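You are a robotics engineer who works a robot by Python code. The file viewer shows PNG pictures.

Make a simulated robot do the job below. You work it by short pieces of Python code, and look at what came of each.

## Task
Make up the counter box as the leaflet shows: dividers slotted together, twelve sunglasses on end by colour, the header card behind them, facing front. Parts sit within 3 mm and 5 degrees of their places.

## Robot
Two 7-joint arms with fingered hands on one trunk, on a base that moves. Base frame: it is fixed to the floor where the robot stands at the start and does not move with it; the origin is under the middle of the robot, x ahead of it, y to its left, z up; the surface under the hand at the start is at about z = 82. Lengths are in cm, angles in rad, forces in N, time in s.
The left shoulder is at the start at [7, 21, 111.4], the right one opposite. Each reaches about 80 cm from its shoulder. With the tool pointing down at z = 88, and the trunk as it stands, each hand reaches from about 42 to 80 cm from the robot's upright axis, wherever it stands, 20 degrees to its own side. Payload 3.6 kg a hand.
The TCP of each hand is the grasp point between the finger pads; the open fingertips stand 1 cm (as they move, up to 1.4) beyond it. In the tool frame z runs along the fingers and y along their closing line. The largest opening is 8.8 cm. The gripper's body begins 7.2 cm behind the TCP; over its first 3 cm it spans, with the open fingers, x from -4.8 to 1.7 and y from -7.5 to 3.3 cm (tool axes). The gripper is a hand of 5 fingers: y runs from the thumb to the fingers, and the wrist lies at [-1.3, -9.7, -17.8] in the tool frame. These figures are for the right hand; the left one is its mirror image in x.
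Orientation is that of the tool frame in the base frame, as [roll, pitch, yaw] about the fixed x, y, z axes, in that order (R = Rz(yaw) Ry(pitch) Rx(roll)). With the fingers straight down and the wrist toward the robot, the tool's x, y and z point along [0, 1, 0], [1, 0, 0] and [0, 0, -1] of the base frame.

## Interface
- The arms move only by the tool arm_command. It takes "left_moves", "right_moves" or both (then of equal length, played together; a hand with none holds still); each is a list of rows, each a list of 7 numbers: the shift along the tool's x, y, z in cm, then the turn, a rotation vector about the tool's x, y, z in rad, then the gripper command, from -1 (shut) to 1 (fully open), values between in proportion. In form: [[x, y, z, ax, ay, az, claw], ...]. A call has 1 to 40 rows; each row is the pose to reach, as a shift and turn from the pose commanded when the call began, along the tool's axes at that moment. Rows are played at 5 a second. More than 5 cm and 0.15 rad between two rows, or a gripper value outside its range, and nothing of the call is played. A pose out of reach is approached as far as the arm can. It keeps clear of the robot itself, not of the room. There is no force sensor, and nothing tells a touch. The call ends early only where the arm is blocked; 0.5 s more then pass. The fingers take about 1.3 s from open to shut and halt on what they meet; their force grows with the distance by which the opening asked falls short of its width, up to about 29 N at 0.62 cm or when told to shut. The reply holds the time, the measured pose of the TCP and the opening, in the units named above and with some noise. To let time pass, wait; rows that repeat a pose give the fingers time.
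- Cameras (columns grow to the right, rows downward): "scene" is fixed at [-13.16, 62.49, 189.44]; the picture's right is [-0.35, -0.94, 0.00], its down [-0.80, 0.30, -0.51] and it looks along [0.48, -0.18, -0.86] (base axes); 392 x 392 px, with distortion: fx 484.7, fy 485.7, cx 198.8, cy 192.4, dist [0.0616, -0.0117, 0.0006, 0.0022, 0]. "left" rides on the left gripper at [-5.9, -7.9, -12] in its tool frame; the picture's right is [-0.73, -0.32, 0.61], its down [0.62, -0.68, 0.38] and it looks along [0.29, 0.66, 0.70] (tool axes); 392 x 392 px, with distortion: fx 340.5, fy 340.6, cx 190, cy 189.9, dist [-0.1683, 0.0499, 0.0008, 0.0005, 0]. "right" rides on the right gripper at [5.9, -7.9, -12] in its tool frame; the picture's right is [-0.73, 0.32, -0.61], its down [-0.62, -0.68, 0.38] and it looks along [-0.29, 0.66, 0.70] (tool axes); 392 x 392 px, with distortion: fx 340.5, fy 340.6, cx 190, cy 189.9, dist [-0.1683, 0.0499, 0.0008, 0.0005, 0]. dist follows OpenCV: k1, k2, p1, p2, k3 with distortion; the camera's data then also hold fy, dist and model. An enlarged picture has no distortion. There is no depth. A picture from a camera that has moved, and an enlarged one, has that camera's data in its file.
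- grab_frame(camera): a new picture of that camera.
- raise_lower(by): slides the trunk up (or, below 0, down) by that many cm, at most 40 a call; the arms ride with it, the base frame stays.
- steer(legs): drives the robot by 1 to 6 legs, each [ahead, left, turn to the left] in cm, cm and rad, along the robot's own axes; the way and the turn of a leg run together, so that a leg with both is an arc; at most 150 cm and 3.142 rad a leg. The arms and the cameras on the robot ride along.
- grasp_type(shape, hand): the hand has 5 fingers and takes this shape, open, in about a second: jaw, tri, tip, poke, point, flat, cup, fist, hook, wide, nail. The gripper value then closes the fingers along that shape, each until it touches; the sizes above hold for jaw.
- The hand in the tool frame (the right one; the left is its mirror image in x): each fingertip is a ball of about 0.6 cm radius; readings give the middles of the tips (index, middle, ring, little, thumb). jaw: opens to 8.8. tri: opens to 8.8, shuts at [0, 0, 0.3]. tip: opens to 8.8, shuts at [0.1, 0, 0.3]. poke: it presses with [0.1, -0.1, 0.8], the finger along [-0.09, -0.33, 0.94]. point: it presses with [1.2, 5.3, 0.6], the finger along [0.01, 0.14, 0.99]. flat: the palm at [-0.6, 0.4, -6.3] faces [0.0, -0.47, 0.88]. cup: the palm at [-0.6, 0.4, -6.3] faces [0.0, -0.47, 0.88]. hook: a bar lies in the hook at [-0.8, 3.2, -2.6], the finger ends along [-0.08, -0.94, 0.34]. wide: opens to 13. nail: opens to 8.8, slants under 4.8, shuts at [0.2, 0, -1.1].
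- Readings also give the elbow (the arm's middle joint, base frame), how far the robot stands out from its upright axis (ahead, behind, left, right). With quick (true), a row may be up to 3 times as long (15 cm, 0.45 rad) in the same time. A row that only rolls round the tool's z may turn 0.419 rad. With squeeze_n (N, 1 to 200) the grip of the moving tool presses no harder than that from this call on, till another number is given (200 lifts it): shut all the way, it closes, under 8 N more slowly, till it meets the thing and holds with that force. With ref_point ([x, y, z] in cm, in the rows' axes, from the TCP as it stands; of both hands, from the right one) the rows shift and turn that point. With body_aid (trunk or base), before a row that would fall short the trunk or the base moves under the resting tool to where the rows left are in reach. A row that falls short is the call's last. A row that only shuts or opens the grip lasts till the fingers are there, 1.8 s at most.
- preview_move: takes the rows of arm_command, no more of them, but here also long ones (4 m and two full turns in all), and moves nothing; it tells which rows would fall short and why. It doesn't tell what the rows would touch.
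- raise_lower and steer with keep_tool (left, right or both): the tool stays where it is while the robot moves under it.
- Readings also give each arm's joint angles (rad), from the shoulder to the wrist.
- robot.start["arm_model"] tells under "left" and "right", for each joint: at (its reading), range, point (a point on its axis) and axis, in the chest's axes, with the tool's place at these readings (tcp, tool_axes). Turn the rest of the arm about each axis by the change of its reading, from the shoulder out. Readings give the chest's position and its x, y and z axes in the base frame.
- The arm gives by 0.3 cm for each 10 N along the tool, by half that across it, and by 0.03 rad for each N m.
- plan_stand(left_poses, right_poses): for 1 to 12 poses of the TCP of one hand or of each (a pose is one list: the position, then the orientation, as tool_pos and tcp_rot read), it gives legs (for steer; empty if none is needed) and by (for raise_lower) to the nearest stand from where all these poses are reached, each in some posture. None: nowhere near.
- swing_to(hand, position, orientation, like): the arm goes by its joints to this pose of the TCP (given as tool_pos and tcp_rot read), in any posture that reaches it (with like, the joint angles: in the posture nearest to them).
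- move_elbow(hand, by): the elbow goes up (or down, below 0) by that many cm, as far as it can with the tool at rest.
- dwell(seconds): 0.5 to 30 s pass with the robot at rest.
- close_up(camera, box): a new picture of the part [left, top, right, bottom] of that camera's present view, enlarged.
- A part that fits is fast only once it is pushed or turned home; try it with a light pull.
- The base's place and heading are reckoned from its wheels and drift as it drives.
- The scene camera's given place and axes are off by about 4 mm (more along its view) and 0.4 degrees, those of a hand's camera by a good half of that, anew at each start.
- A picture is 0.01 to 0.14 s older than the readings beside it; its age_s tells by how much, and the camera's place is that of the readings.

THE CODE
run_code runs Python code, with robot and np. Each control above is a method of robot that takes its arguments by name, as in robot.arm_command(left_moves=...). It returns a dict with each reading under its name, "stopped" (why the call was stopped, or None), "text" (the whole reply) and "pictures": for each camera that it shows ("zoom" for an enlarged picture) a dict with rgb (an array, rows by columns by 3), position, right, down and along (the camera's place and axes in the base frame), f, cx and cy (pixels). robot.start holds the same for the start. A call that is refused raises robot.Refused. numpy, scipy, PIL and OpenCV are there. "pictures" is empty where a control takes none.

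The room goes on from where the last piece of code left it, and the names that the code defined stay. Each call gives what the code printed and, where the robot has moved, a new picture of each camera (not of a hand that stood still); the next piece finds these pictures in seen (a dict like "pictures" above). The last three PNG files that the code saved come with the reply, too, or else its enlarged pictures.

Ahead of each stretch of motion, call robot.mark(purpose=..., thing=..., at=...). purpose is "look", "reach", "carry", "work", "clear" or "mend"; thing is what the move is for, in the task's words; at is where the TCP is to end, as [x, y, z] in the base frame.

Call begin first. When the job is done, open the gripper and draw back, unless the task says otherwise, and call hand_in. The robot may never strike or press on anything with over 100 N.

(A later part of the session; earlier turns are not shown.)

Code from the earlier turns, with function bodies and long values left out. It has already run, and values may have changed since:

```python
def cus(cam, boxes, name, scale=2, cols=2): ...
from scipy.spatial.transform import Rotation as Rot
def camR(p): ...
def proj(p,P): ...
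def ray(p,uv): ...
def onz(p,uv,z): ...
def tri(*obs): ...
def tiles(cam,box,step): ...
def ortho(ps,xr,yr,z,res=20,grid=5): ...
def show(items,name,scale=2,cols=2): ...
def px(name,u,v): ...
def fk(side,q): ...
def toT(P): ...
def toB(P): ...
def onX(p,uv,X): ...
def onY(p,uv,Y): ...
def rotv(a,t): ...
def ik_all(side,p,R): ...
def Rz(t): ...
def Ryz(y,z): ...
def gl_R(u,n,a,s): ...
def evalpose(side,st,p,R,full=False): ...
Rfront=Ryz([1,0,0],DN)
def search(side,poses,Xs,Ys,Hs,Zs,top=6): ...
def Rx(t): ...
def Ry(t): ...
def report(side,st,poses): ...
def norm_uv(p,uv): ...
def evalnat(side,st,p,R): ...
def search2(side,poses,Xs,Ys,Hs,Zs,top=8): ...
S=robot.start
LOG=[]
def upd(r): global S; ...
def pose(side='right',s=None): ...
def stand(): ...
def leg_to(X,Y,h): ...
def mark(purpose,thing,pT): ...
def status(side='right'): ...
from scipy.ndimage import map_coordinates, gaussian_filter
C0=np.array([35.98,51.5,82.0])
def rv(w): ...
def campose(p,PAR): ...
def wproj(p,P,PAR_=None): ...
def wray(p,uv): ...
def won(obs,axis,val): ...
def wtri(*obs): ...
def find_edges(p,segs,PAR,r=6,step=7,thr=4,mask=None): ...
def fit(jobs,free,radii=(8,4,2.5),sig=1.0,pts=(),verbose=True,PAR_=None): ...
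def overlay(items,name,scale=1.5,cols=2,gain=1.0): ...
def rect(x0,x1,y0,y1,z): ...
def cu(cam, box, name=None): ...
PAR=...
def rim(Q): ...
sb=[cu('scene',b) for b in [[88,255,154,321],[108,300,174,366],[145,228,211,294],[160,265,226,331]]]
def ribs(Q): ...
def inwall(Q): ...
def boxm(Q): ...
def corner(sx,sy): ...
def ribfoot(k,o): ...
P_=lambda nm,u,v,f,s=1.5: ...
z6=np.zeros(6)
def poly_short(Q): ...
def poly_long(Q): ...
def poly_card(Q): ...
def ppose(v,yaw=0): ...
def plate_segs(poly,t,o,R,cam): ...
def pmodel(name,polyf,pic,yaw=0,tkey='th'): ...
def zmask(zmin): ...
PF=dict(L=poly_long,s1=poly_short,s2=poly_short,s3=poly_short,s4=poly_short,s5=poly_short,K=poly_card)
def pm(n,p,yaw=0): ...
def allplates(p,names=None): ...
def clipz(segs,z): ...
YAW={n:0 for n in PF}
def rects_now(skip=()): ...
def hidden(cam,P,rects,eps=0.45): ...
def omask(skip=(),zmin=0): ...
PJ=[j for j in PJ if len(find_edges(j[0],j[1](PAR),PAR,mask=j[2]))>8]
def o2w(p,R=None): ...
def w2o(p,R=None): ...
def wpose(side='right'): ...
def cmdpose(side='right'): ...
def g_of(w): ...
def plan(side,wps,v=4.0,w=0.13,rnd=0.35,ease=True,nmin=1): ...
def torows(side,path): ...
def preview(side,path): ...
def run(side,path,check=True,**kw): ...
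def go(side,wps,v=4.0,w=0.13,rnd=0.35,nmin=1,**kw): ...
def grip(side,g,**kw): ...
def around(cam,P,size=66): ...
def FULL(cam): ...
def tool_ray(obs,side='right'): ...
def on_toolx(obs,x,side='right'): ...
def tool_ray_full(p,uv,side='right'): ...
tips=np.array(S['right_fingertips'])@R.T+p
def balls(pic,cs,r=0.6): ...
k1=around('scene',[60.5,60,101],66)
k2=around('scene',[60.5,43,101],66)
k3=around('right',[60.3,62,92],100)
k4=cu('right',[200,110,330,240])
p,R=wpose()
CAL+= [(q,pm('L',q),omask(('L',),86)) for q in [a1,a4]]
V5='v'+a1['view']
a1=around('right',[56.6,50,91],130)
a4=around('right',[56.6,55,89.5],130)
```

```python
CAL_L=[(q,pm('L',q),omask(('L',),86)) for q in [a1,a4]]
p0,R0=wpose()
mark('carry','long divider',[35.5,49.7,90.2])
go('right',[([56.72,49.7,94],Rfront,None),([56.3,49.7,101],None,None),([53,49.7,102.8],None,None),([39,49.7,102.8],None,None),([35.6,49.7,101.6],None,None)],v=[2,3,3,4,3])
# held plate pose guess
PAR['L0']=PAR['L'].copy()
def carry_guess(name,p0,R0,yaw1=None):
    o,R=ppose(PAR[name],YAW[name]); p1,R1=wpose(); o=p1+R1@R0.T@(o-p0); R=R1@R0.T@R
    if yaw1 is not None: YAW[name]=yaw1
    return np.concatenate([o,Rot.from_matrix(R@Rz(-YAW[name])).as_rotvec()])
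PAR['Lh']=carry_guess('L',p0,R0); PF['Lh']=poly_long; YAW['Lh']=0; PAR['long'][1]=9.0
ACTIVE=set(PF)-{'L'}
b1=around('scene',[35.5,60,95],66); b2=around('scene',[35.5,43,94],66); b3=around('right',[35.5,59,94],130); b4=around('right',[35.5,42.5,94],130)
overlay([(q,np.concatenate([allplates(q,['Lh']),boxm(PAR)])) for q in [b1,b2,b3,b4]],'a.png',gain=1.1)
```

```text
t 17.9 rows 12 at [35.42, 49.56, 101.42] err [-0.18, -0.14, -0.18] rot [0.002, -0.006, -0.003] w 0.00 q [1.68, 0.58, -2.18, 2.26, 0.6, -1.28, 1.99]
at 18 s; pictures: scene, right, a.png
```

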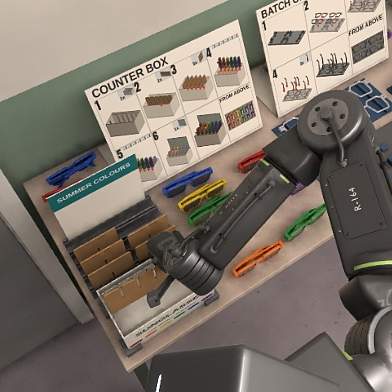

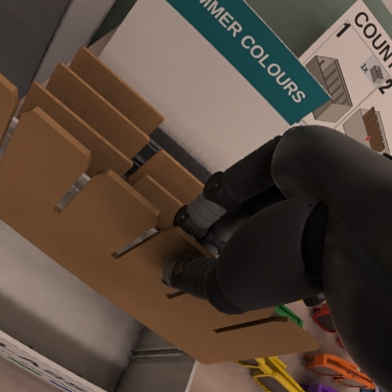

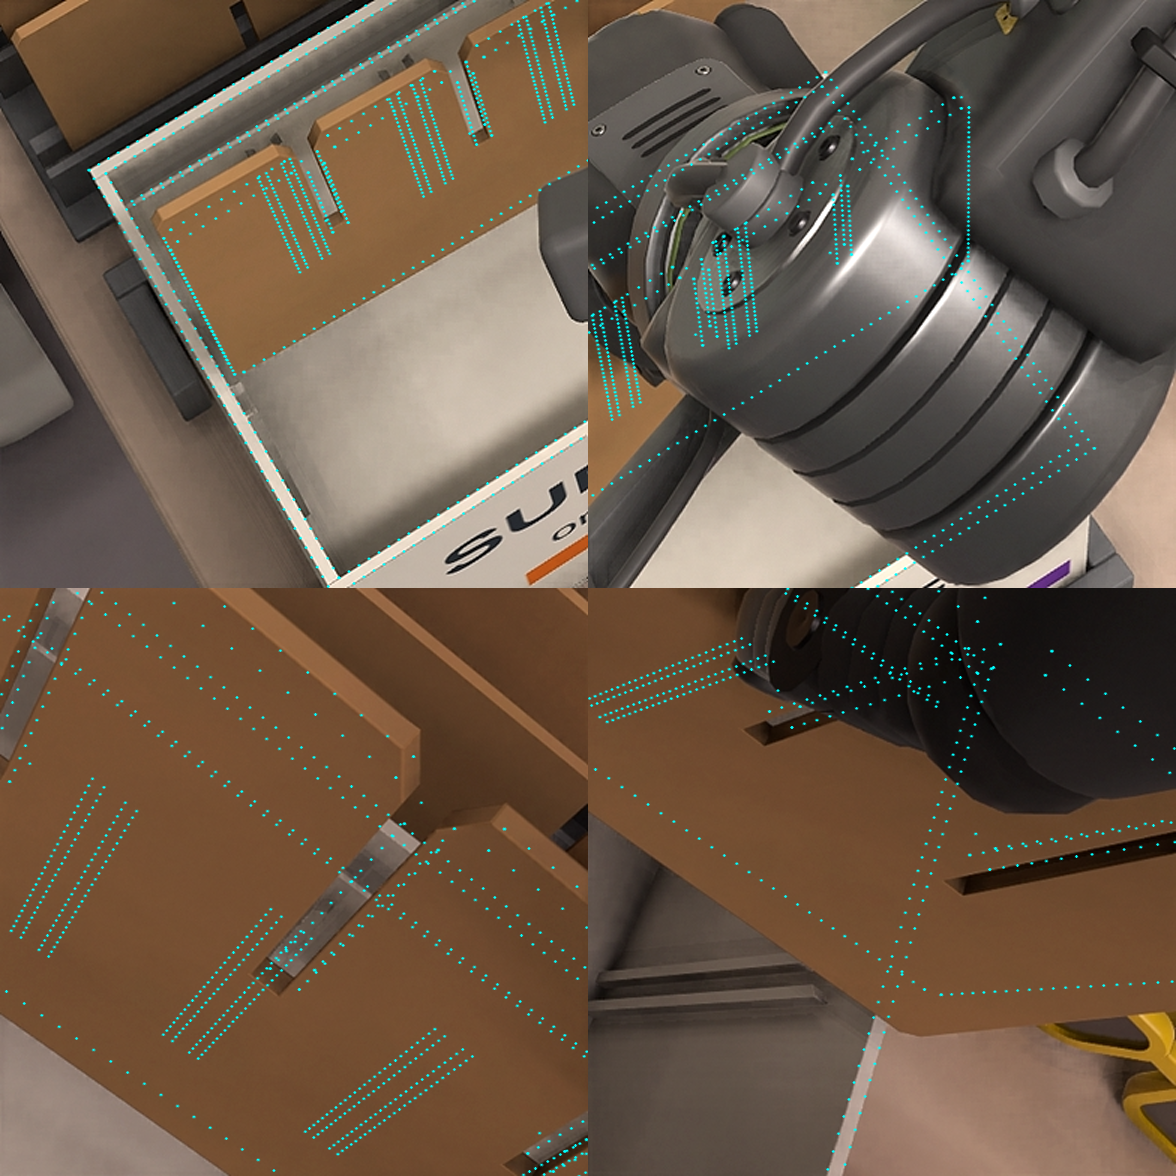

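```python
c1=cu('right',[0,312,80,392]); c2=cu('right',[120,312,200,392]); c3=cu('right',[20,30,150,160]); c4=cu('right',[220,290,322,392])
ipt=lambda nm,n,y,z,sg=-1:(lambda Q:ppose(Q[n],YAW[n])[1]@np.array([sg*0.15,y,z])+Q[n][:3])
sw=0.19; sd=-4.45
pts=[(*px('a.png',163,222),ipt('', 'Lh',10.37,0),2),(*px('a.png',332,226),ipt('','Lh',7.19,sd),2),(*px('a.png',480,141),ipt('','Lh',3.59,sd),2),
     (*px('a.png',400,747),ipt('','Lh',3.59+0.5,0),2),(*px('a.png',265,985),ipt('','Lh',3.59,sd),2),(*px('a.png',756,737),ipt('','Lh',-3.59,sd),2),(*px('a.png',955,887),ipt('','Lh',-7.19,sd),2),(*px('a.png',918,1036),ipt('','Lh',-10.57,-8.75),3)]
V8='v'+b3['view']; PAR[V8]=np.zeros(6)
_=fit([],{'Lh':(PAR['Lh'].copy(),[1,1,1,.1,.1,.1])},radii=(3,),pts=pts)
overlay([(q,np.concatenate([allplates(q,['Lh','s1','s2','s3']),rim(PAR)])) for q in [c1,c2,c3,c4]],'b.png',gain=1.3)
```

```text
Lh [35.4814, 51.4641, 102.4767, 0.0001, 0.0688, -0.0357] +- [0.073, 0.021, 0.087, 0.006, 0.011, 0.004]
  n/med res []
at 18 s; pictures: b.png
```

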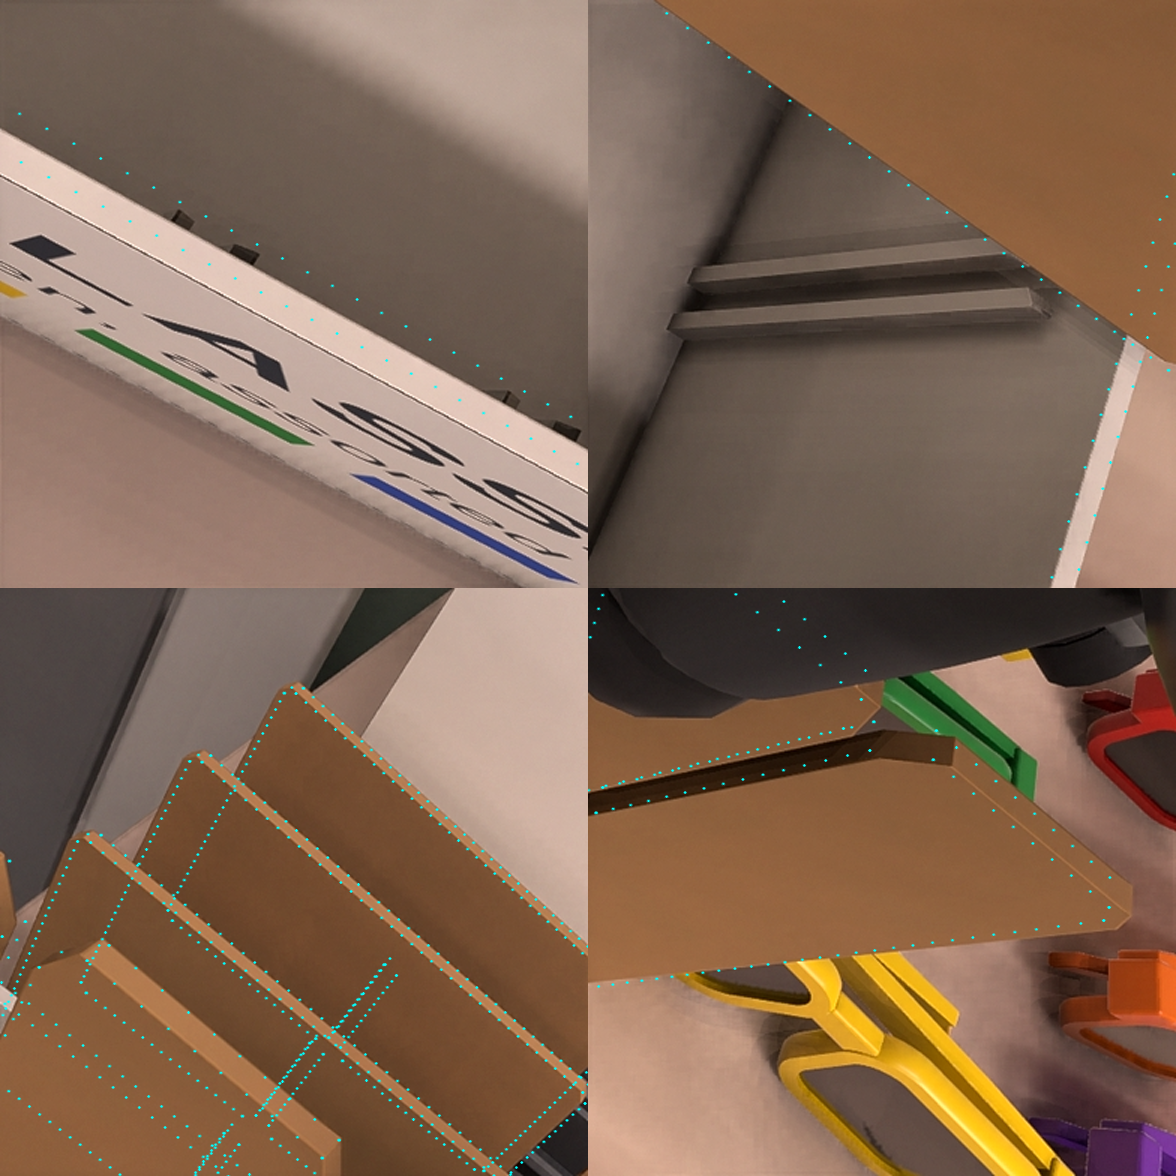

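```python
PAR['srib']=np.array([35.6,0.3])
def sribs(Q,sides=(-1,1)):
    x,dp=Q['srib']; _,pt,g,w,z0,z1=Q['rib']; s=[]
    for sg in sides:
        y=C0[1]+sg*(Q['box'][1]/2-Q['box'][3]-dp)
        for o in (-g/2-w,-g/2,g/2,g/2+w): s.append(([x+o,y,z0+0.3],[x+o,y,90.2]))
    return np.array(s)
def boxm2(Q): return np.concatenate([boxm(Q),sribs(Q,(-1,))])
mk=omask(('box',))
def bmask(skip=()):
    rs=rects_now(skip); return lambda p,P,uv,i:~hidden(campose(p,PAR)[0],P,rs,eps=0.35)
refs=[(q,boxm2,bmask()) for q in [c1,c2]]+[(c3,pm(n,c3),omask((n,),86)) for n in ['s1','s2','s3']]
ptsv=[(*px('b.png',100,183),lambda Q:np.array([C0[0]-Q['box'][0]/2+0.3,won(px('b.png',100,183),2,92.24)[1],Q['box'][2]]),1)]
PAR[V8][:3]=[0.2,0,0]
_=fit(refs,{V8:(z6,[.2,.2,.2,.004,.004,.004]),'srib':(PAR['srib'].copy(),[.1,.05])},radii=(10,6,3),sig=2)
overlay([(q,np.concatenate([allplates(q,['s1','s2','s3']),boxm2(PAR)])) for q in [c1,c2,c3,sb[3]]],'b.png',gain=1.3)
```

```text
vr8 [0.2137, -0.0506, -0.1336, -0.0009, 0.0018, -0.0006] +- [0.025, 0.062, 0.027, 0.002, 0.001, 0.001]
  srib [35.619, 0.3011] +- [0.028, 0.046]
  n/med res [(131, 0.55), (159, 0.11), (104, 0.11), (113, 0.06), (79, 0.12)]
at 18 s; pictures: b.png
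```

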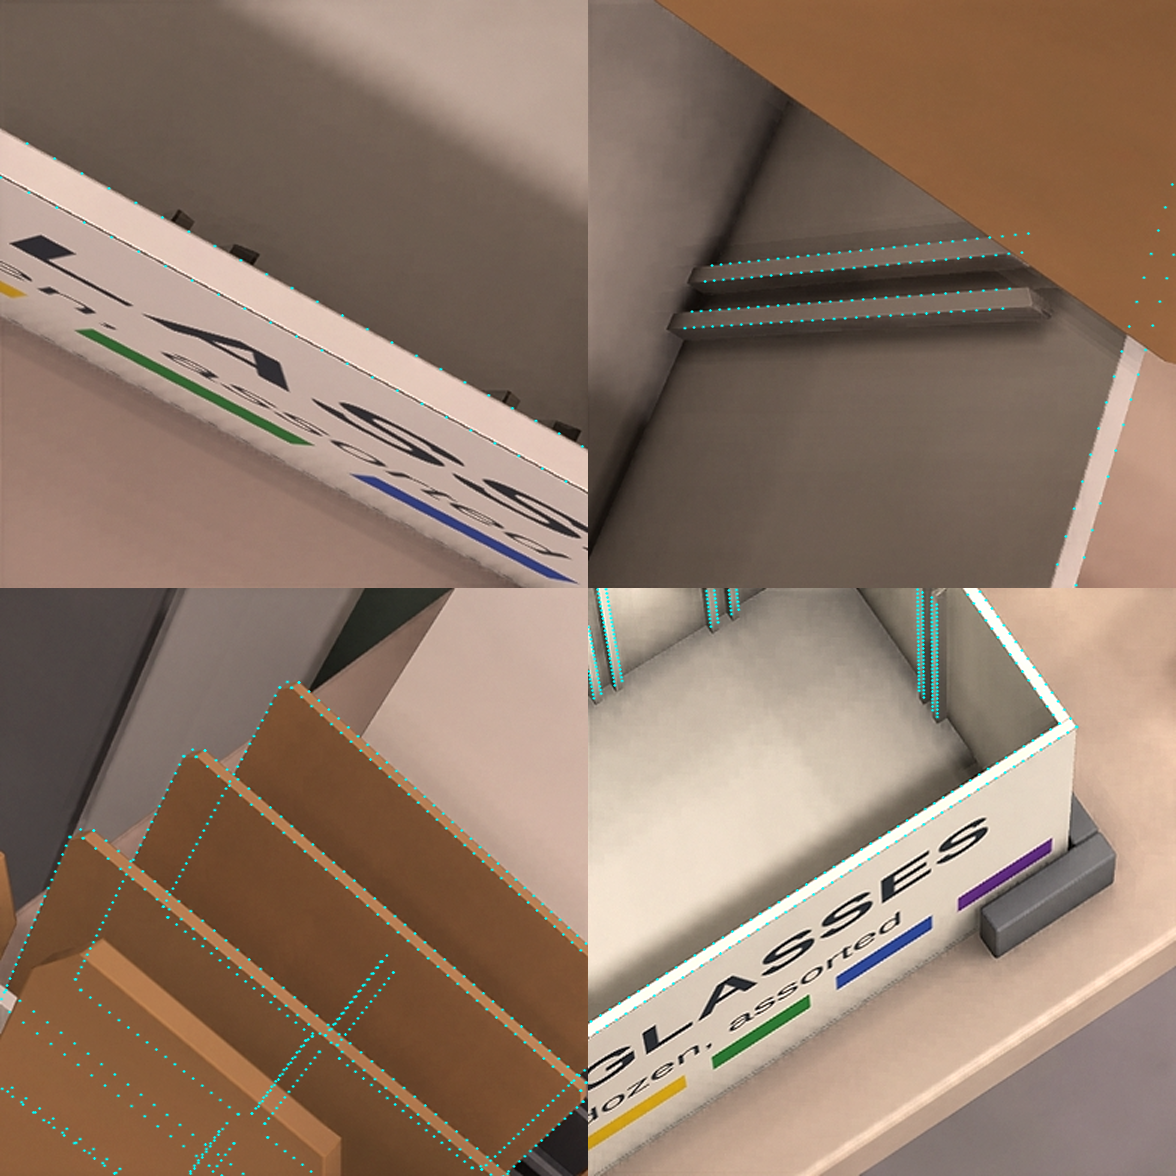

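```python
_=fit([],{'Lh':(PAR['Lh'].copy(),[1,1,1,.1,.1,.1])},radii=(3,),pts=pts)
b5=cu('right',[0,170,110,280]); b6=cu('right',[90,280,210,392])
held=[(q,pm('Lh',q),None) for q in [b1,b3,b4,c3,c4,b5,b6]]
_=fit(held,{'Lh':(PAR['Lh'].copy(),[1,1,1,.1,.1,.1]),'long':(PAR['long'].copy(),[.05,.3,.02,.3,.05,.05])},radii=(12,6,3),sig=2)
_=fit(held+refs,{'Lh':(PAR['Lh'].copy(),[1,1,1,.1,.1,.1]),'long':(PAR['long'].copy(),[.05,.3,.02,.3,.05,.05]),V8:(z6,[.2,.2,.2,.004,.004,.004])},radii=(3,),sig=2)
overlay([(q,allplates(q,['Lh'])) for q in [b1,b3,b4,c4]],'a.png',gain=1.2)
def lpt(n,y,z,x=0): o,R=ppose(PAR[n],YAW[n]); return o+R@np.array([x,y,z])
H=PAR['long'][1]; h=PAR['long'][0]/2
print(lpt('Lh',h,-H),lpt('Lh',-h,-H),lpt('Lh',h,0),lpt('Lh',-h,0))
```

```text
Lh [35.6064, 51.4077, 102.4403, 0.0051, 0.0736, -0.0272] +- [0.073, 0.02, 0.087, 0.006, 0.011, 0.004]
  n/med res []
  Lh [35.5431, 51.4042, 102.5513, -0.0032, 0.0465, -0.0334] +- [0.005, 0.004, 0.008, 0.001, 0.002, 0.001]
  long [21.135, 9.3476, 0.3795, 4.7075, 0.2071, 0.3387] +- [0.018, 0.034, 0.004, 0.021, 0.045, 0.01]
  n/med res [(171, 0.43), (219, 0.19), (161, 0.23), (74, 0.11), (190, 0.32), (134, 0.22), (105, 0.33)]
  Lh [35.5417, 51.3925, 102.5386, -0.0034, 0.0456, -0.0335] +- [0.007, 0.012, 0.013, 0.001, 0.002, 0.001]
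  long [21.1375, 9.3583, 0.3795, 4.7133, 0.2115, 0.3401] +- [0.018, 0.033, 0.004, 0.02, 0.045, 0.01]
  vr8 [0.2052, -0.0653, -0.1494, -0.0008, 0.0013, -0.0004] +- [0.011, 0.02, 0.015, 0.001, 0.001, 0.0]
  n/med res [(171, 0.21), (220, 0.16), (160, 0.23), (75, 0.09), (190, 0.28), (134, 0.19), (105, 0.36), (131, 0.24), (159, 0.13), (103, 0.16), (113, 0.06), (79, 0.21)]
[35.47 61.93 93.15] [34.76 40.81 93.23] [ 35.89  61.96 102.49] [ 35.19  40.83 102.58]
at 18 s; pictures: a.png
```

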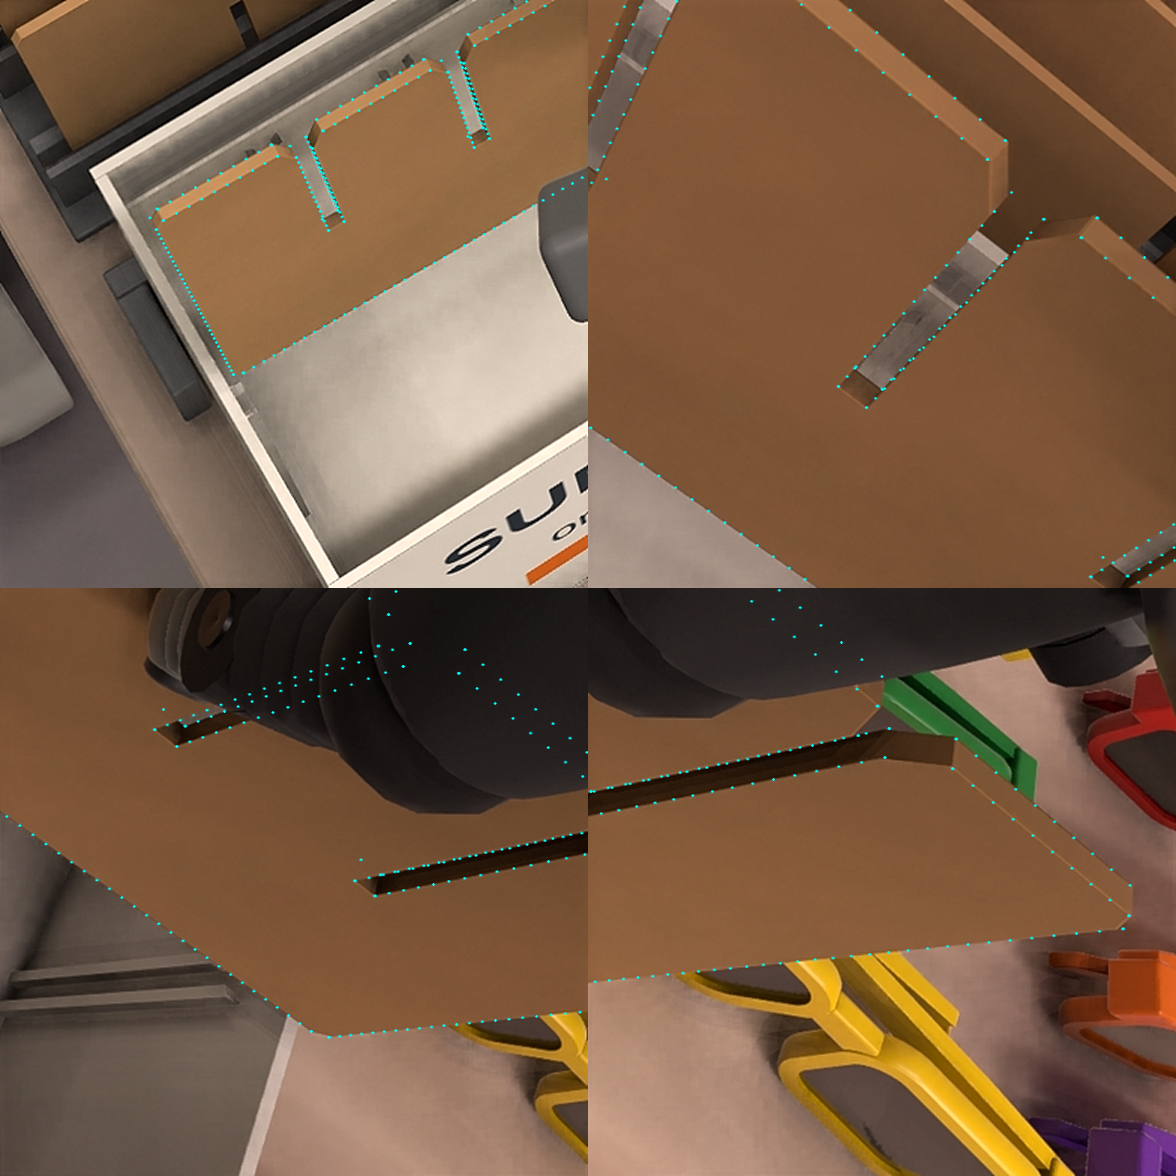

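```python
def vkey(side='right'): return 'v%s%d'%(side[0],len(LOG))
def truepose(side='right'):
    p,R=wpose(side); k=vkey(side)
    if k in PAR:
        o=o2w(toT(FULL(side)['position'])); Rv=rv(PAR[k][3:]); return o+PAR[k][:3]+Rv@(p-o),Rv@R
    return p,R
def goal(o,R,o_des,R_des,side='right'):
    """command pose that takes a held thing from (o,R) to (o_des,R_des)"""
    pt,Rt=truepose(side); pc,Rc,_=cmdpose(side); dR=R_des@R.T
    return pc+(o_des+dR@(pt-o)-pt), dR@Rc
o,R=ppose(PAR['Lh'],0); H=PAR['long'][1]
XS=35.62
pg,Rg=goal(o,R,np.array([XS,51.5,92.6+H]),np.eye(3)); print(pg)
p0,R0=wpose()
go('right',[(pg,Rg,None)],v=1.0,w=0.04)
PAR['Lh']=np.array([XS,51.5,92.6+H,0,0,0]); V=vkey(); PAR[V]=PAR[V8].copy()
def shots_long():
    return [around('scene',[35.5,60,95],66),around('right',[35.5,55,PAR['Lh'][2]-3],130),cu('right',[0,170,110,280]),cu('right',[120,300,212,392]),cu('right',[220,290,322,392]),cu('right',[0,312,80,392]),cu('right',[20,30,150,160]),cu('right',[90,240,210,360])]
sh=shots_long()
refs=[(q,boxm2,bmask()) for q in [sh[3],sh[5]]]+[(sh[6],pm(n,sh[6]),omask((n,),86)) for n in ['s1','s2','s3']]
held=[(q,pm('Lh',q),omask(('Lh',))) for q in [sh[i] for i in (0,1,2,3,4,6,7)]]
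_=fit(held+refs,{'Lh':(PAR['Lh'].copy(),[1,1,1,.1,.1,.1]),V:(PAR[V8].copy(),[.1,.1,.1,.003,.003,.003])},radii=(14,7,3),sig=2)
print(lpt('Lh',h,-H),lpt('Lh',-h,-H))
overlay([(q,np.concatenate([allplates(q,['Lh']),rim(PAR),sribs(PAR)])) for q in [sh[0],sh[3],sh[5],sh[1]]],'a.png',gain=1.2)
```

```text
[ 35.8   49.82 101.02]
t 18.8 rows 3 at [35.78, 49.75, 100.77] err [-0.02, -0.07, -0.25] rot [0.002, 0.002, -0.0] w 0.00 q [1.66, 0.58, -2.2, 2.26, 0.51, -1.28, 2.0]
  Lh [35.981, 51.3599, 101.577, -0.0025, 0.0084, -0.0115] +- [0.01, 0.036, 0.025, 0.002, 0.001, 0.001]
  vr9 [0.3781, 0.0037, -0.2777, -0.0014, 0.0023, -0.0138] +- [0.019, 0.057, 0.033, 0.002, 0.001, 0.001]
  n/med res [(109, 4.85), (227, 0.2), (159, 0.23), (80, 0.21), (191, 0.15), (74, 0.12), (160, 0.21), (151, 0.52), (57, 1.25), (92, 1.32), (90, 0.58), (65, 0.94)]
[36.02 61.91 92.19] [35.78 40.77 92.25]
at 19 s; pictures: scene, right, a.png
```

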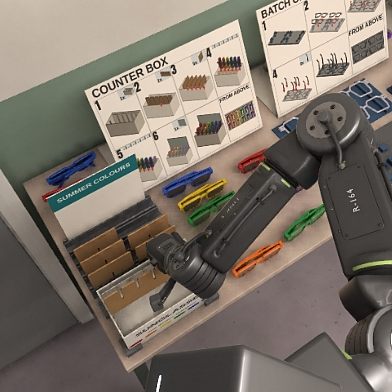

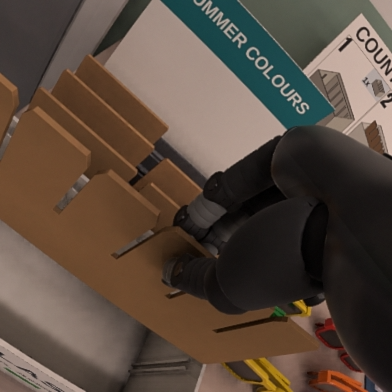

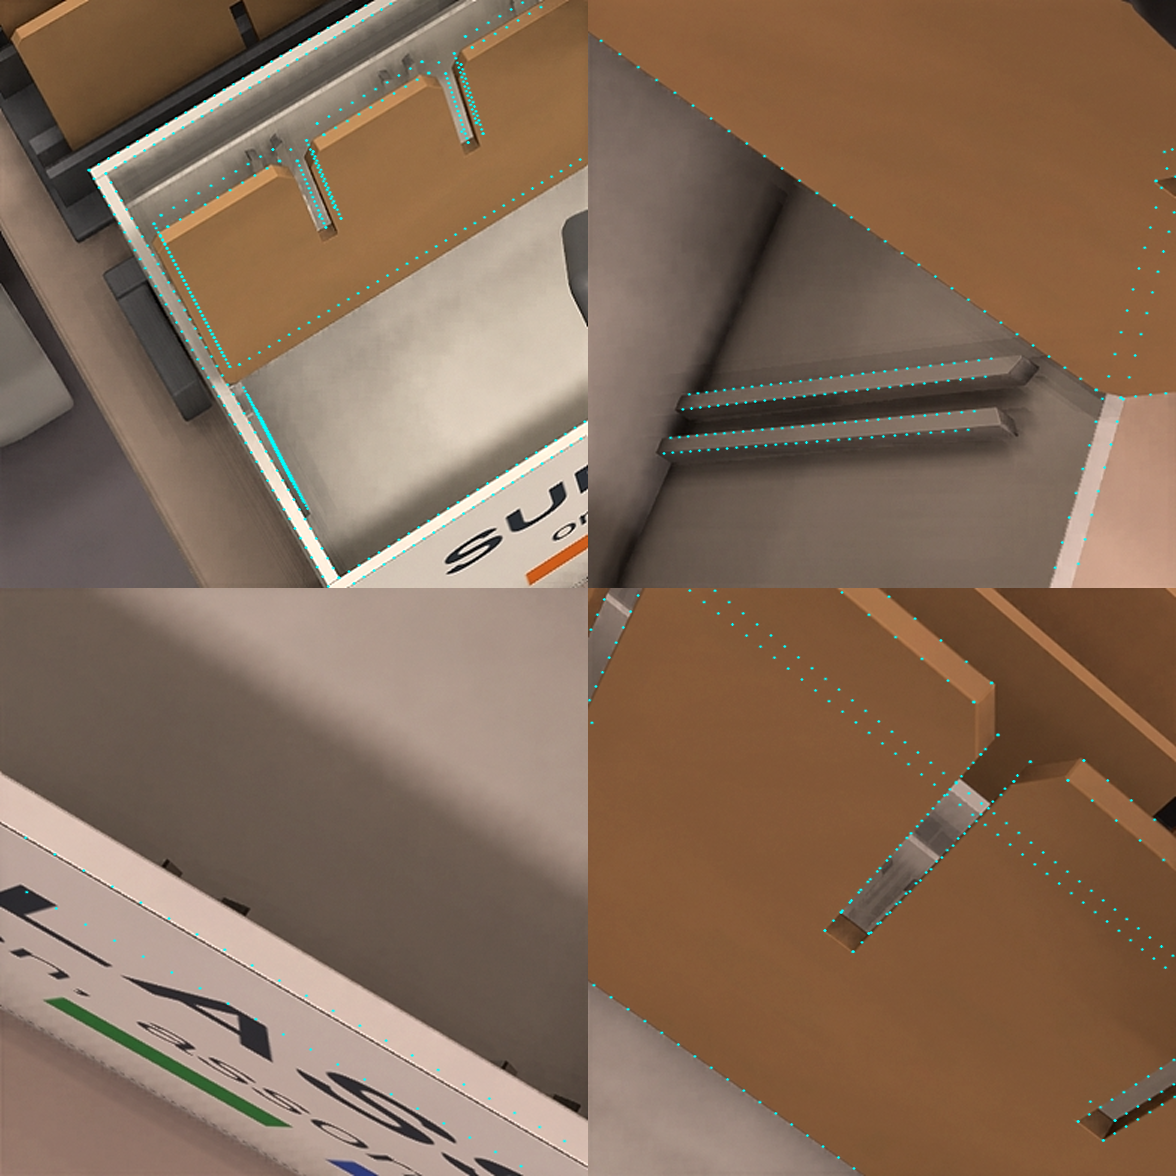

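```python
lib4=r'''
def gradmaps(p,s=1.5):
    k='_gm%g'%s
    if k not in p:
        f=p['rgb'].astype(np.float32)
        gx=np.stack([gaussian_filter(f[...,c],s,order=(0,1)) for c in range(3)],-1); gy=np.stack([gaussian_filter(f[...,c],s,order=(1,0)) for c in range(3)],-1)
        p[k]=((gx*gx).sum(-1),(gx*gy).sum(-1),(gy*gy).sum(-1))
    return p[k]
def coarse(jobs,name,idx,spans,n=15,s=1.5,cap=12,verbose=False):
    """grid search over a few entries of PAR[name] for the strongest edge response"""
    G=np.stack(np.meshgrid(*[np.linspace(-a,a,n) for a in spans],indexing='ij'),-1).reshape(-1,len(idx)); tot=np.zeros(len(G)); cnt=0
    for p,mod,mk in jobs:
        segs=mod(PAR); I=[];Tt=[]
        for i,(a,b) in enumerate(segs):
            e=wproj(p,[a,b]); L=np.linalg.norm(e[1]-e[0])
            if L<8 or L>8000: continue
            m=max(1,int(L/14)); t=(np.arange(m)+.5)/m; P=a+t[:,None]*(b-a); uv=wproj(p,P); ok=(uv>8).all(1)&(uv<383).all(1)
            if mk is not None and ok.any(): ok&=mk(p,P,uv,i)
            I+=[i]*ok.sum(); Tt+=list(t[ok])
        if not I: continue
        I=np.array(I); Tt=np.array(Tt)[:,None]
        def uvof(Q,dt=0):
            sg=mod(Q)[I]; return wproj(p,sg[:,0]+(Tt+dt)*(sg[:,1]-sg[:,0]),Q)
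        uv=uvof(PAR); d=uvof(PAR,1e-3)-uv; d/=np.linalg.norm(d,axis=1)[:,None]; nn=np.stack([-d[:,1],d[:,0]],1); J=[]
        for k,a in zip(idx,spans):
            Q=dict(PAR); Q[name]=PAR[name].copy(); Q[name][k]+=a*0.1; J.append((uvof(Q)-uv)/(a*0.1))
        U=uv[None]+np.einsum('gk,knd->gnd',G,np.array(J)); u=np.clip(np.round(U[...,0]).astype(int),0,391); v=np.clip(np.round(U[...,1]).astype(int),0,391)
        xx,xy,yy=gradmaps(p,s); a2=xx[v,u]*nn[:,0]**2+2*xy[v,u]*nn[:,0]*nn[:,1]+yy[v,u]*nn[:,1]**2; b2=xx[v,u]+yy[v,u]-a2
        tot+=np.sqrt(np.minimum(np.maximum(np.sqrt(np.maximum(a2,0))-np.sqrt(np.maximum(b2,0)),0),cap)).sum(1); cnt+=len(I)
    j=tot.argmax(); PAR[name]=PAR[name].copy(); PAR[name][list(idx)]+=G[j]
    if verbose: print('  coarse',name,G[j],round(tot[j]/max(cnt,1),2),'median',round(np.median(tot)/max(cnt,1),2))
    return tot[j]/max(cnt,1)
'''
open('lib4.py','w').write(lib4); exec(lib4)
PAR[V]=PAR[V8].copy(); PAR['Lh']=np.array([XS,51.5,92.6+H,0,0,0])
coarse(refs,V,(0,1,2),(.4,.4,.4),n=21,verbose=True)
_=fit(refs,{V:(PAR[V8].copy(),[.15,.15,.15,.003,.003,.003])},radii=(6,3),sig=2)
coarse(held,'Lh',(0,1,2),(.5,.4,.5),n=21,verbose=True)
_=fit(held+refs,{'Lh':(PAR['Lh'].copy(),[1,1,1,.1,.1,.1]),V:(PAR[V8].copy(),[.15,.15,.15,.003,.003,.003])},radii=(7,3),sig=2)
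print(lpt('Lh',h,-H),lpt('Lh',-h,-H))
overlay([(q,np.concatenate([allplates(q,['Lh']),rim(PAR),sribs(PAR)])) for q in [sh[0],sh[3],sh[5],sh[1]]],'a.png',gain=1.2)
```

```text
coarse vr9 [-0.2   0.2   0.16] 3.16 median 1.29
  vr9 [0.0309, 0.1268, 0.1014, 0.0008, 0.003, -0.0005] +- [0.017, 0.055, 0.022, 0.002, 0.001, 0.001]
  n/med res [(147, 0.12), (132, 0.46), (92, 0.14), (99, 0.07), (73, 0.1)]
  coarse Lh [0.   0.12 0.  ] 2.34 median 0.65
  Lh [35.6558, 51.6183, 101.9379, -0.0004, 0.0079, 0.0022] +- [0.007, 0.014, 0.014, 0.001, 0.001, 0.001]
  vr9 [-0.0021, 0.129, 0.0844, 0.0005, 0.0018, -0.0002] +- [0.011, 0.025, 0.015, 0.001, 0.001, 0.0]
  n/med res [(171, 0.29), (229, 0.18), (158, 0.19), (80, 0.2), (191, 0.17), (73, 0.12), (160, 0.22), (147, 0.11), (132, 0.86), (93, 0.26), (100, 0.06), (73, 0.16)]
[35.56 62.18 92.58] [35.61 41.05 92.58]
at 19 s; pictures: a.png
```

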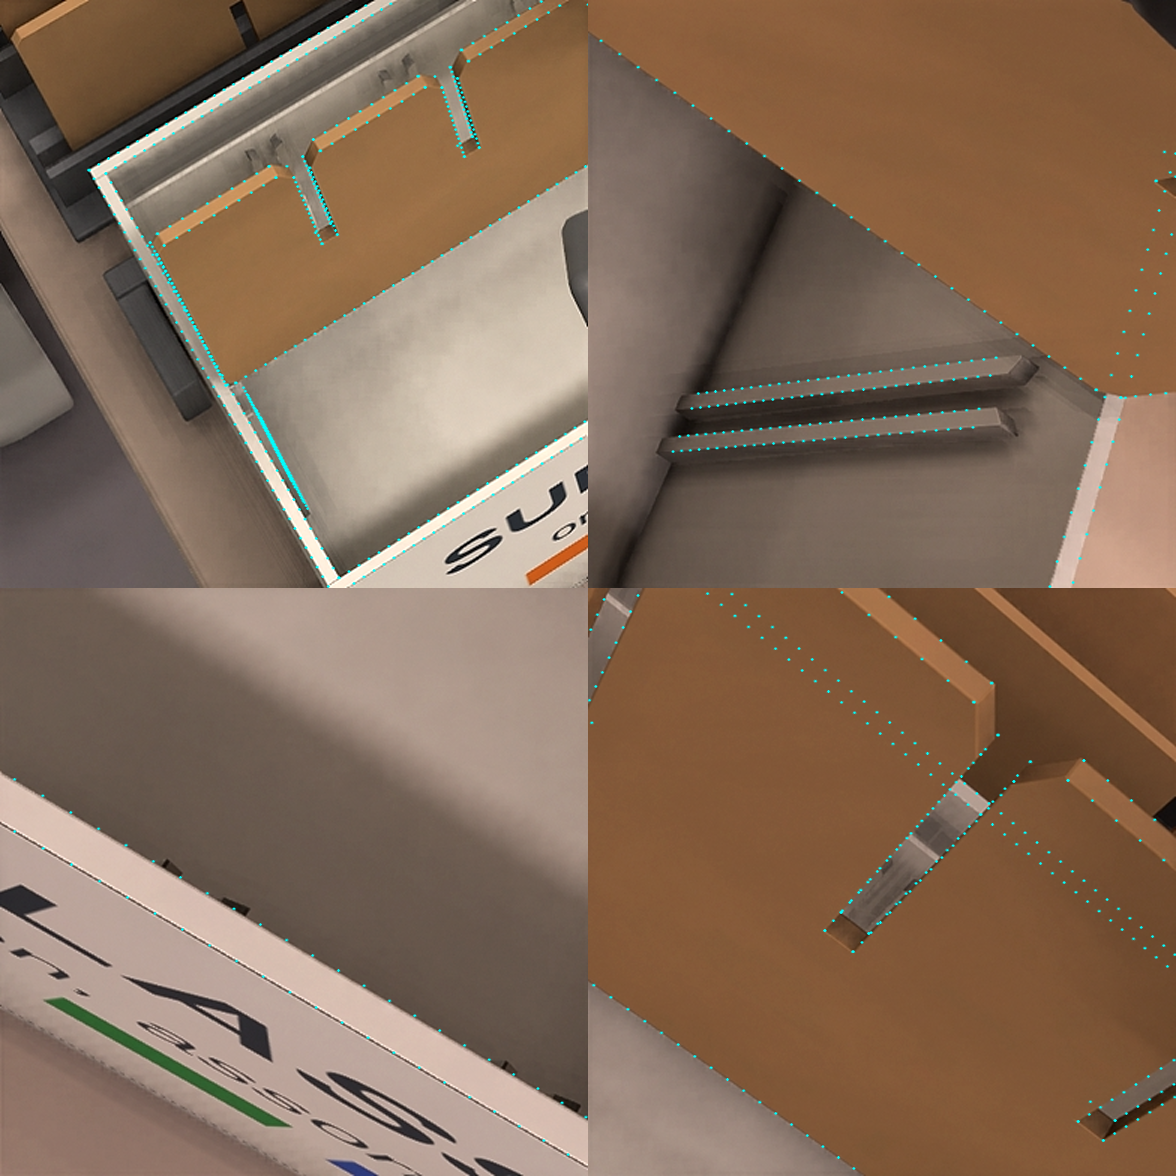

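```python
o,R=ppose(PAR['Lh'],0)
pg,Rg=goal(o,R,np.array([XS,51.5,92.3+H]),np.eye(3))
go('right',[(pg,Rg,None),(pg-[0,0,2.1],None,None)],v=[0.5,0.8],w=0.04)
def refit_long(zb):
    global sh,refs,held,V
    PAR['Lh']=np.array([XS,51.5,zb+H,0,0,0]); V=vkey(); PAR[V]=np.zeros(6)
    sh=[around('scene',[35.5,60,92],66),around('right',[35.5,55,PAR['Lh'][2]-3],130),cu('right',[0,170,110,280]),cu('right',[120,300,212,392]),cu('right',[220,290,322,392]),cu('right',[0,290,102,392]),around('right',[49.6,60,91],130),cu('right',[90,240,210,360])]
    refs=[(q,boxm2,bmask()) for q in [sh[3],sh[5]]]+[(sh[6],pm(n,sh[6]),omask((n,),86)) for n in ['s1','s2','s3']]
    held=[(q,pm('Lh',q),omask(('Lh',))) for q in [sh[i] for i in (0,1,2,3,4,7)]]
    coarse(refs,V,(0,1,2),(.4,.4,.4),n=21,verbose=True)
    _=fit(refs,{V:(z6,[.15,.15,.15,.003,.003,.003])},radii=(6,3),sig=2,verbose=False)
    coarse(held,'Lh',(0,1,2),(.5,.4,.5),n=21,verbose=True)
    _=fit(held+refs,{'Lh':(PAR['Lh'].copy(),[1,1,1,.1,.1,.1]),V:(z6,[.15,.15,.15,.003,.003,.003])},radii=(7,3),sig=2)
    print(lpt('Lh',h,-H),lpt('Lh',-h,-H))
    overlay([(q,np.concatenate([allplates(q,['Lh']),rim(PAR)])) for q in [sh[0],sh[3],sh[5],sh[1]]],'a.png',gain=1.2)
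refit_long(90.2)
```

```text
t 20.4 rows 5 at [35.66, 49.58, 98.39] err [-0.11, -0.12, -0.25] rot [0.004, -0.002, 0.003] w 0.00 q [1.61, 0.56, -2.24, 2.22, 0.43, -1.27, 2.04]
  coarse vr10 [0.12 0.08 0.04] 3.31 median 1.18
  coarse Lh [ 0.   -0.04  0.1 ] 2.21 median 0.72
  Lh [35.6251, 51.4415, 99.586, 0.0072, 0.0021, -0.0058] +- [0.007, 0.011, 0.016, 0.001, 0.001, 0.001]
  vr10 [0.1435, 0.0541, 0.0703, -0.0003, 0.0017, 0.0011] +- [0.011, 0.021, 0.018, 0.001, 0.001, 0.001]
  n/med res [(165, 0.17), (237, 0.21), (160, 0.27), (76, 0.25), (191, 0.19), (162, 0.23), (118, 0.05), (129, 1.1), (95, 0.28), (99, 0.08), (72, 0.24)]
[35.67 62.08 90.3 ] [35.54 40.94 90.15]
at 20 s; pictures: scene, right, a.png
```

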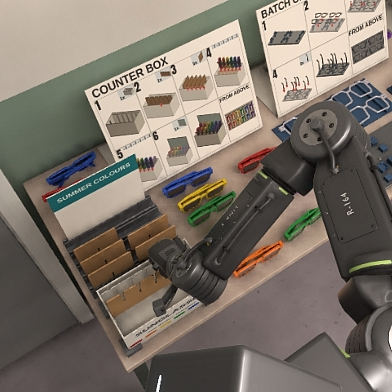

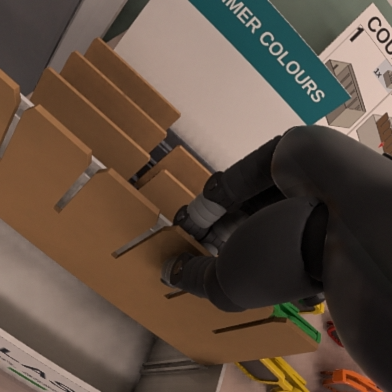

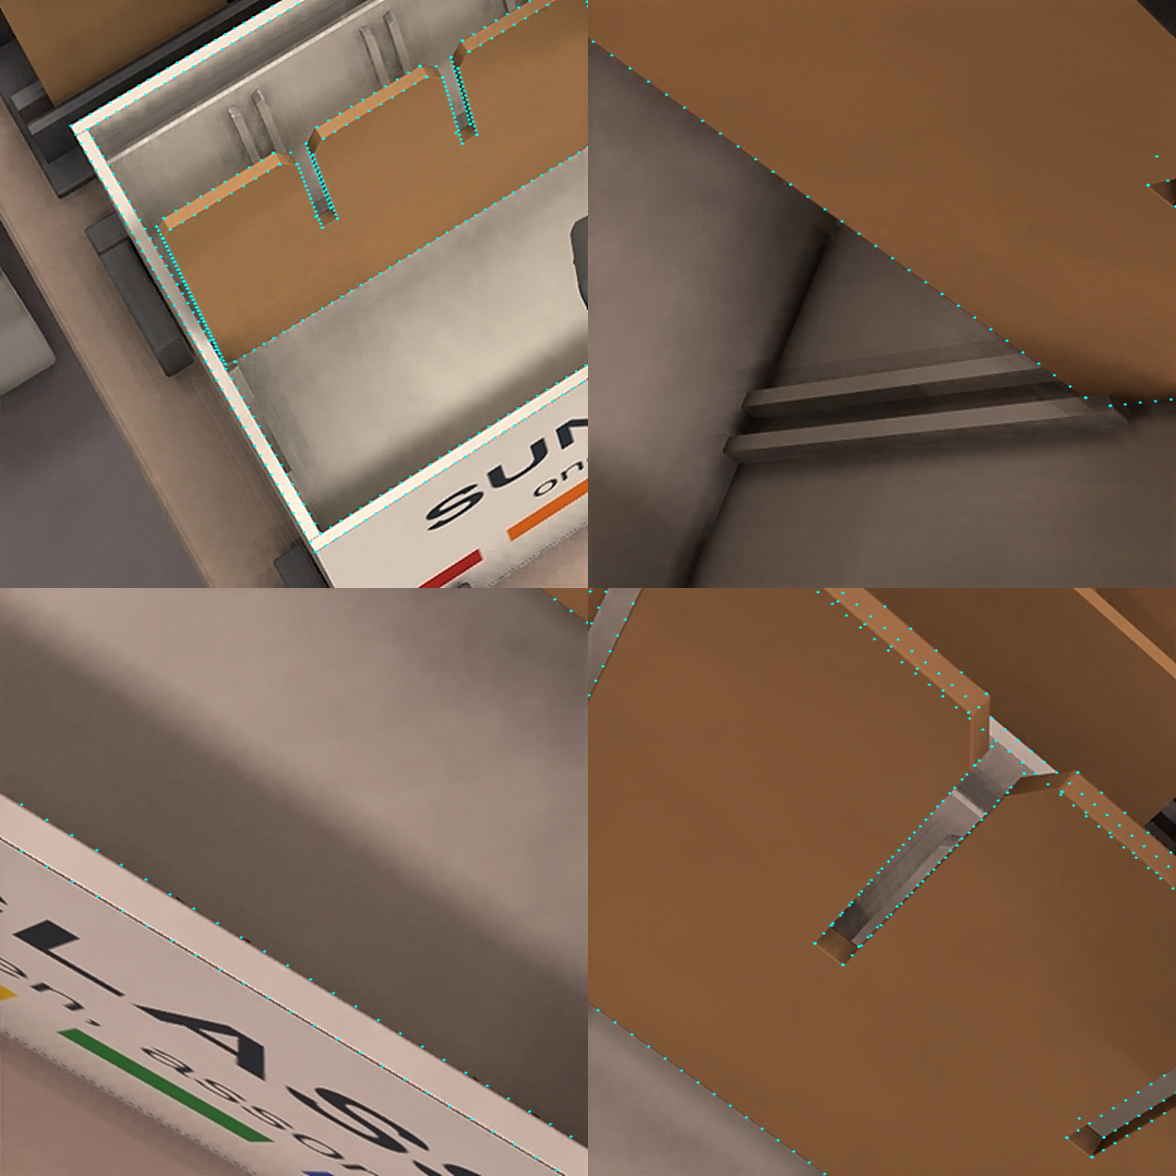

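```python
o,R=ppose(PAR['Lh'],0)
pg,Rg=goal(o,R,np.array([XS,51.5,89.0+H]),np.eye(3))
go('right',[(pg,Rg,None),(pg-[0,0,6.72],None,None)],v=[1.2,1.5],w=0.04)
refit_long(82.3)
```

```text
t 22.2 rows 7 at [35.56, 49.86, 90.41] err [-0.22, 0.11, -0.29] rot [0.006, -0.002, -0.001] w 0.00 q [1.4, 0.48, -2.3, 2.02, 0.24, -1.22, 2.11]
  coarse vr11 [0.16 0.04 0.12] 3.25 median 0.86
  coarse Lh [-0.1   0.08  0.05] 2.4 median 0.84
  Lh [35.5583, 51.5915, 91.6444, -0.0093, -0.0021, -0.0026] +- [0.008, 0.013, 0.015, 0.002, 0.001, 0.001]
  vr11 [0.1489, -0.0711, 0.1788, -0.0004, 0.0024, 0.0032] +- [0.005, 0.028, 0.021, 0.002, 0.001, 0.001]
  n/med res [(146, 0.31), (220, 0.33), (140, 0.18), (69, 2.6), (186, 0.25), (160, 0.22), (136, 0.09), (67, 0.14), (115, 0.3), (70, 0.24), (38, 0.27)]
[35.6  62.07 82.19] [35.55 40.94 82.39]
at 22 s; pictures: scene, right, a.png
```

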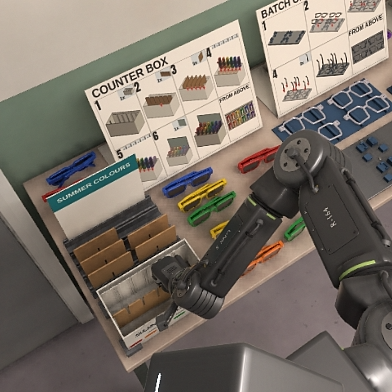

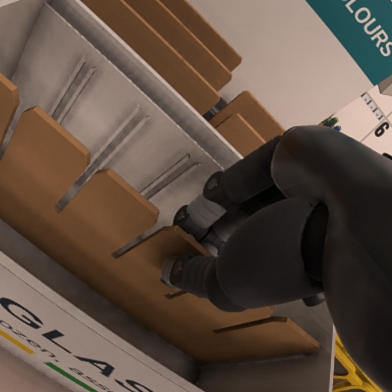

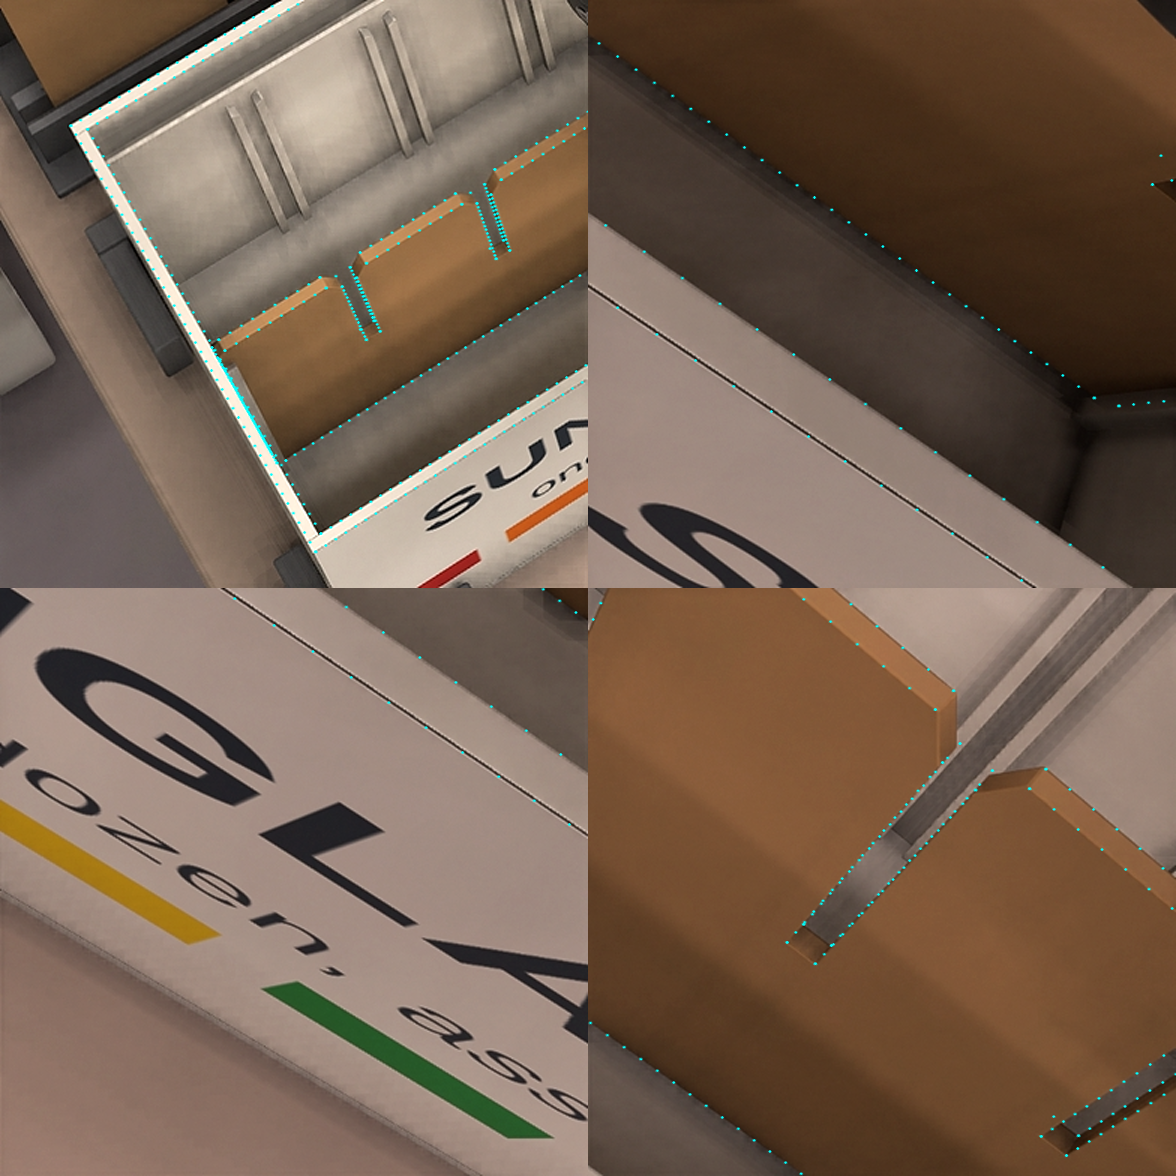

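```python
OPEN=g_of(1.5)
mark('clear','long divider',[35.7,49.7,95])
grip('right',OPEN)
pc,Rc,_=cmdpose()
def pick_short(n,via):
    x,y,z=PAR[n][:3]; pg=np.array([x+0.17,y+2.1,z-0.85])
    mark('reach','short divider',pg)
    go('right',via+[(pg+[0,0,4.2],Rfront,None),(pg+[0,0,1.8],None,None),(pg,None,None)],v=[3]*len(via)+[4,2,1.3])
    return pg
pg=pick_short('s1',[(pc+[0,0,4.5],None,None)])
PAR['Lh']=np.array([XS,51.5,91.6,0,0,0.]); 
q1=around('scene',[35.6,59,90],60); q2=around('scene',[35.6,44,90],60); q3=around('right',pg,150)
_=fit([(q,pm('Lh',q),omask(('Lh',))) for q in [q1,q2]],{'Lh':(PAR['Lh'].copy(),[.05,.1,.5,.03,.01,.01])},radii=(6,3),sig=2)
overlay([(q1,allplates(q1,['Lh'])),(q2,allplates(q2,['Lh'])),(q3,allplates(q3,['s1']))],'a.png',gain=1.2)
```

```text
t 23.8 rows 1 at [35.55, 49.83, 90.43] err [-0.23, 0.08, -0.27] rot [0.004, -0.002, -0.001] w 1.45 q [1.4, 0.48, -2.3, 2.02, 0.24, -1.22, 2.11]
t 26.3 rows 10 at [45.91, 59.23, 90.63] err [-0.35, -0.16, -0.1] rot [0.002, -0.004, 0.001] w 1.46 q [1.31, 0.2, -2.03, 1.48, 0.58, -1.06, 1.78]
  Lh [35.6128, 51.4929, 91.5005, 0.0029, -0.0009, -0.0037] +- [0.034, 0.018, 0.097, 0.004, 0.001, 0.002]
  n/med res [(172, 0.13), (175, 0.1)]
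at 26 s; pictures: scene, right, a.png
```

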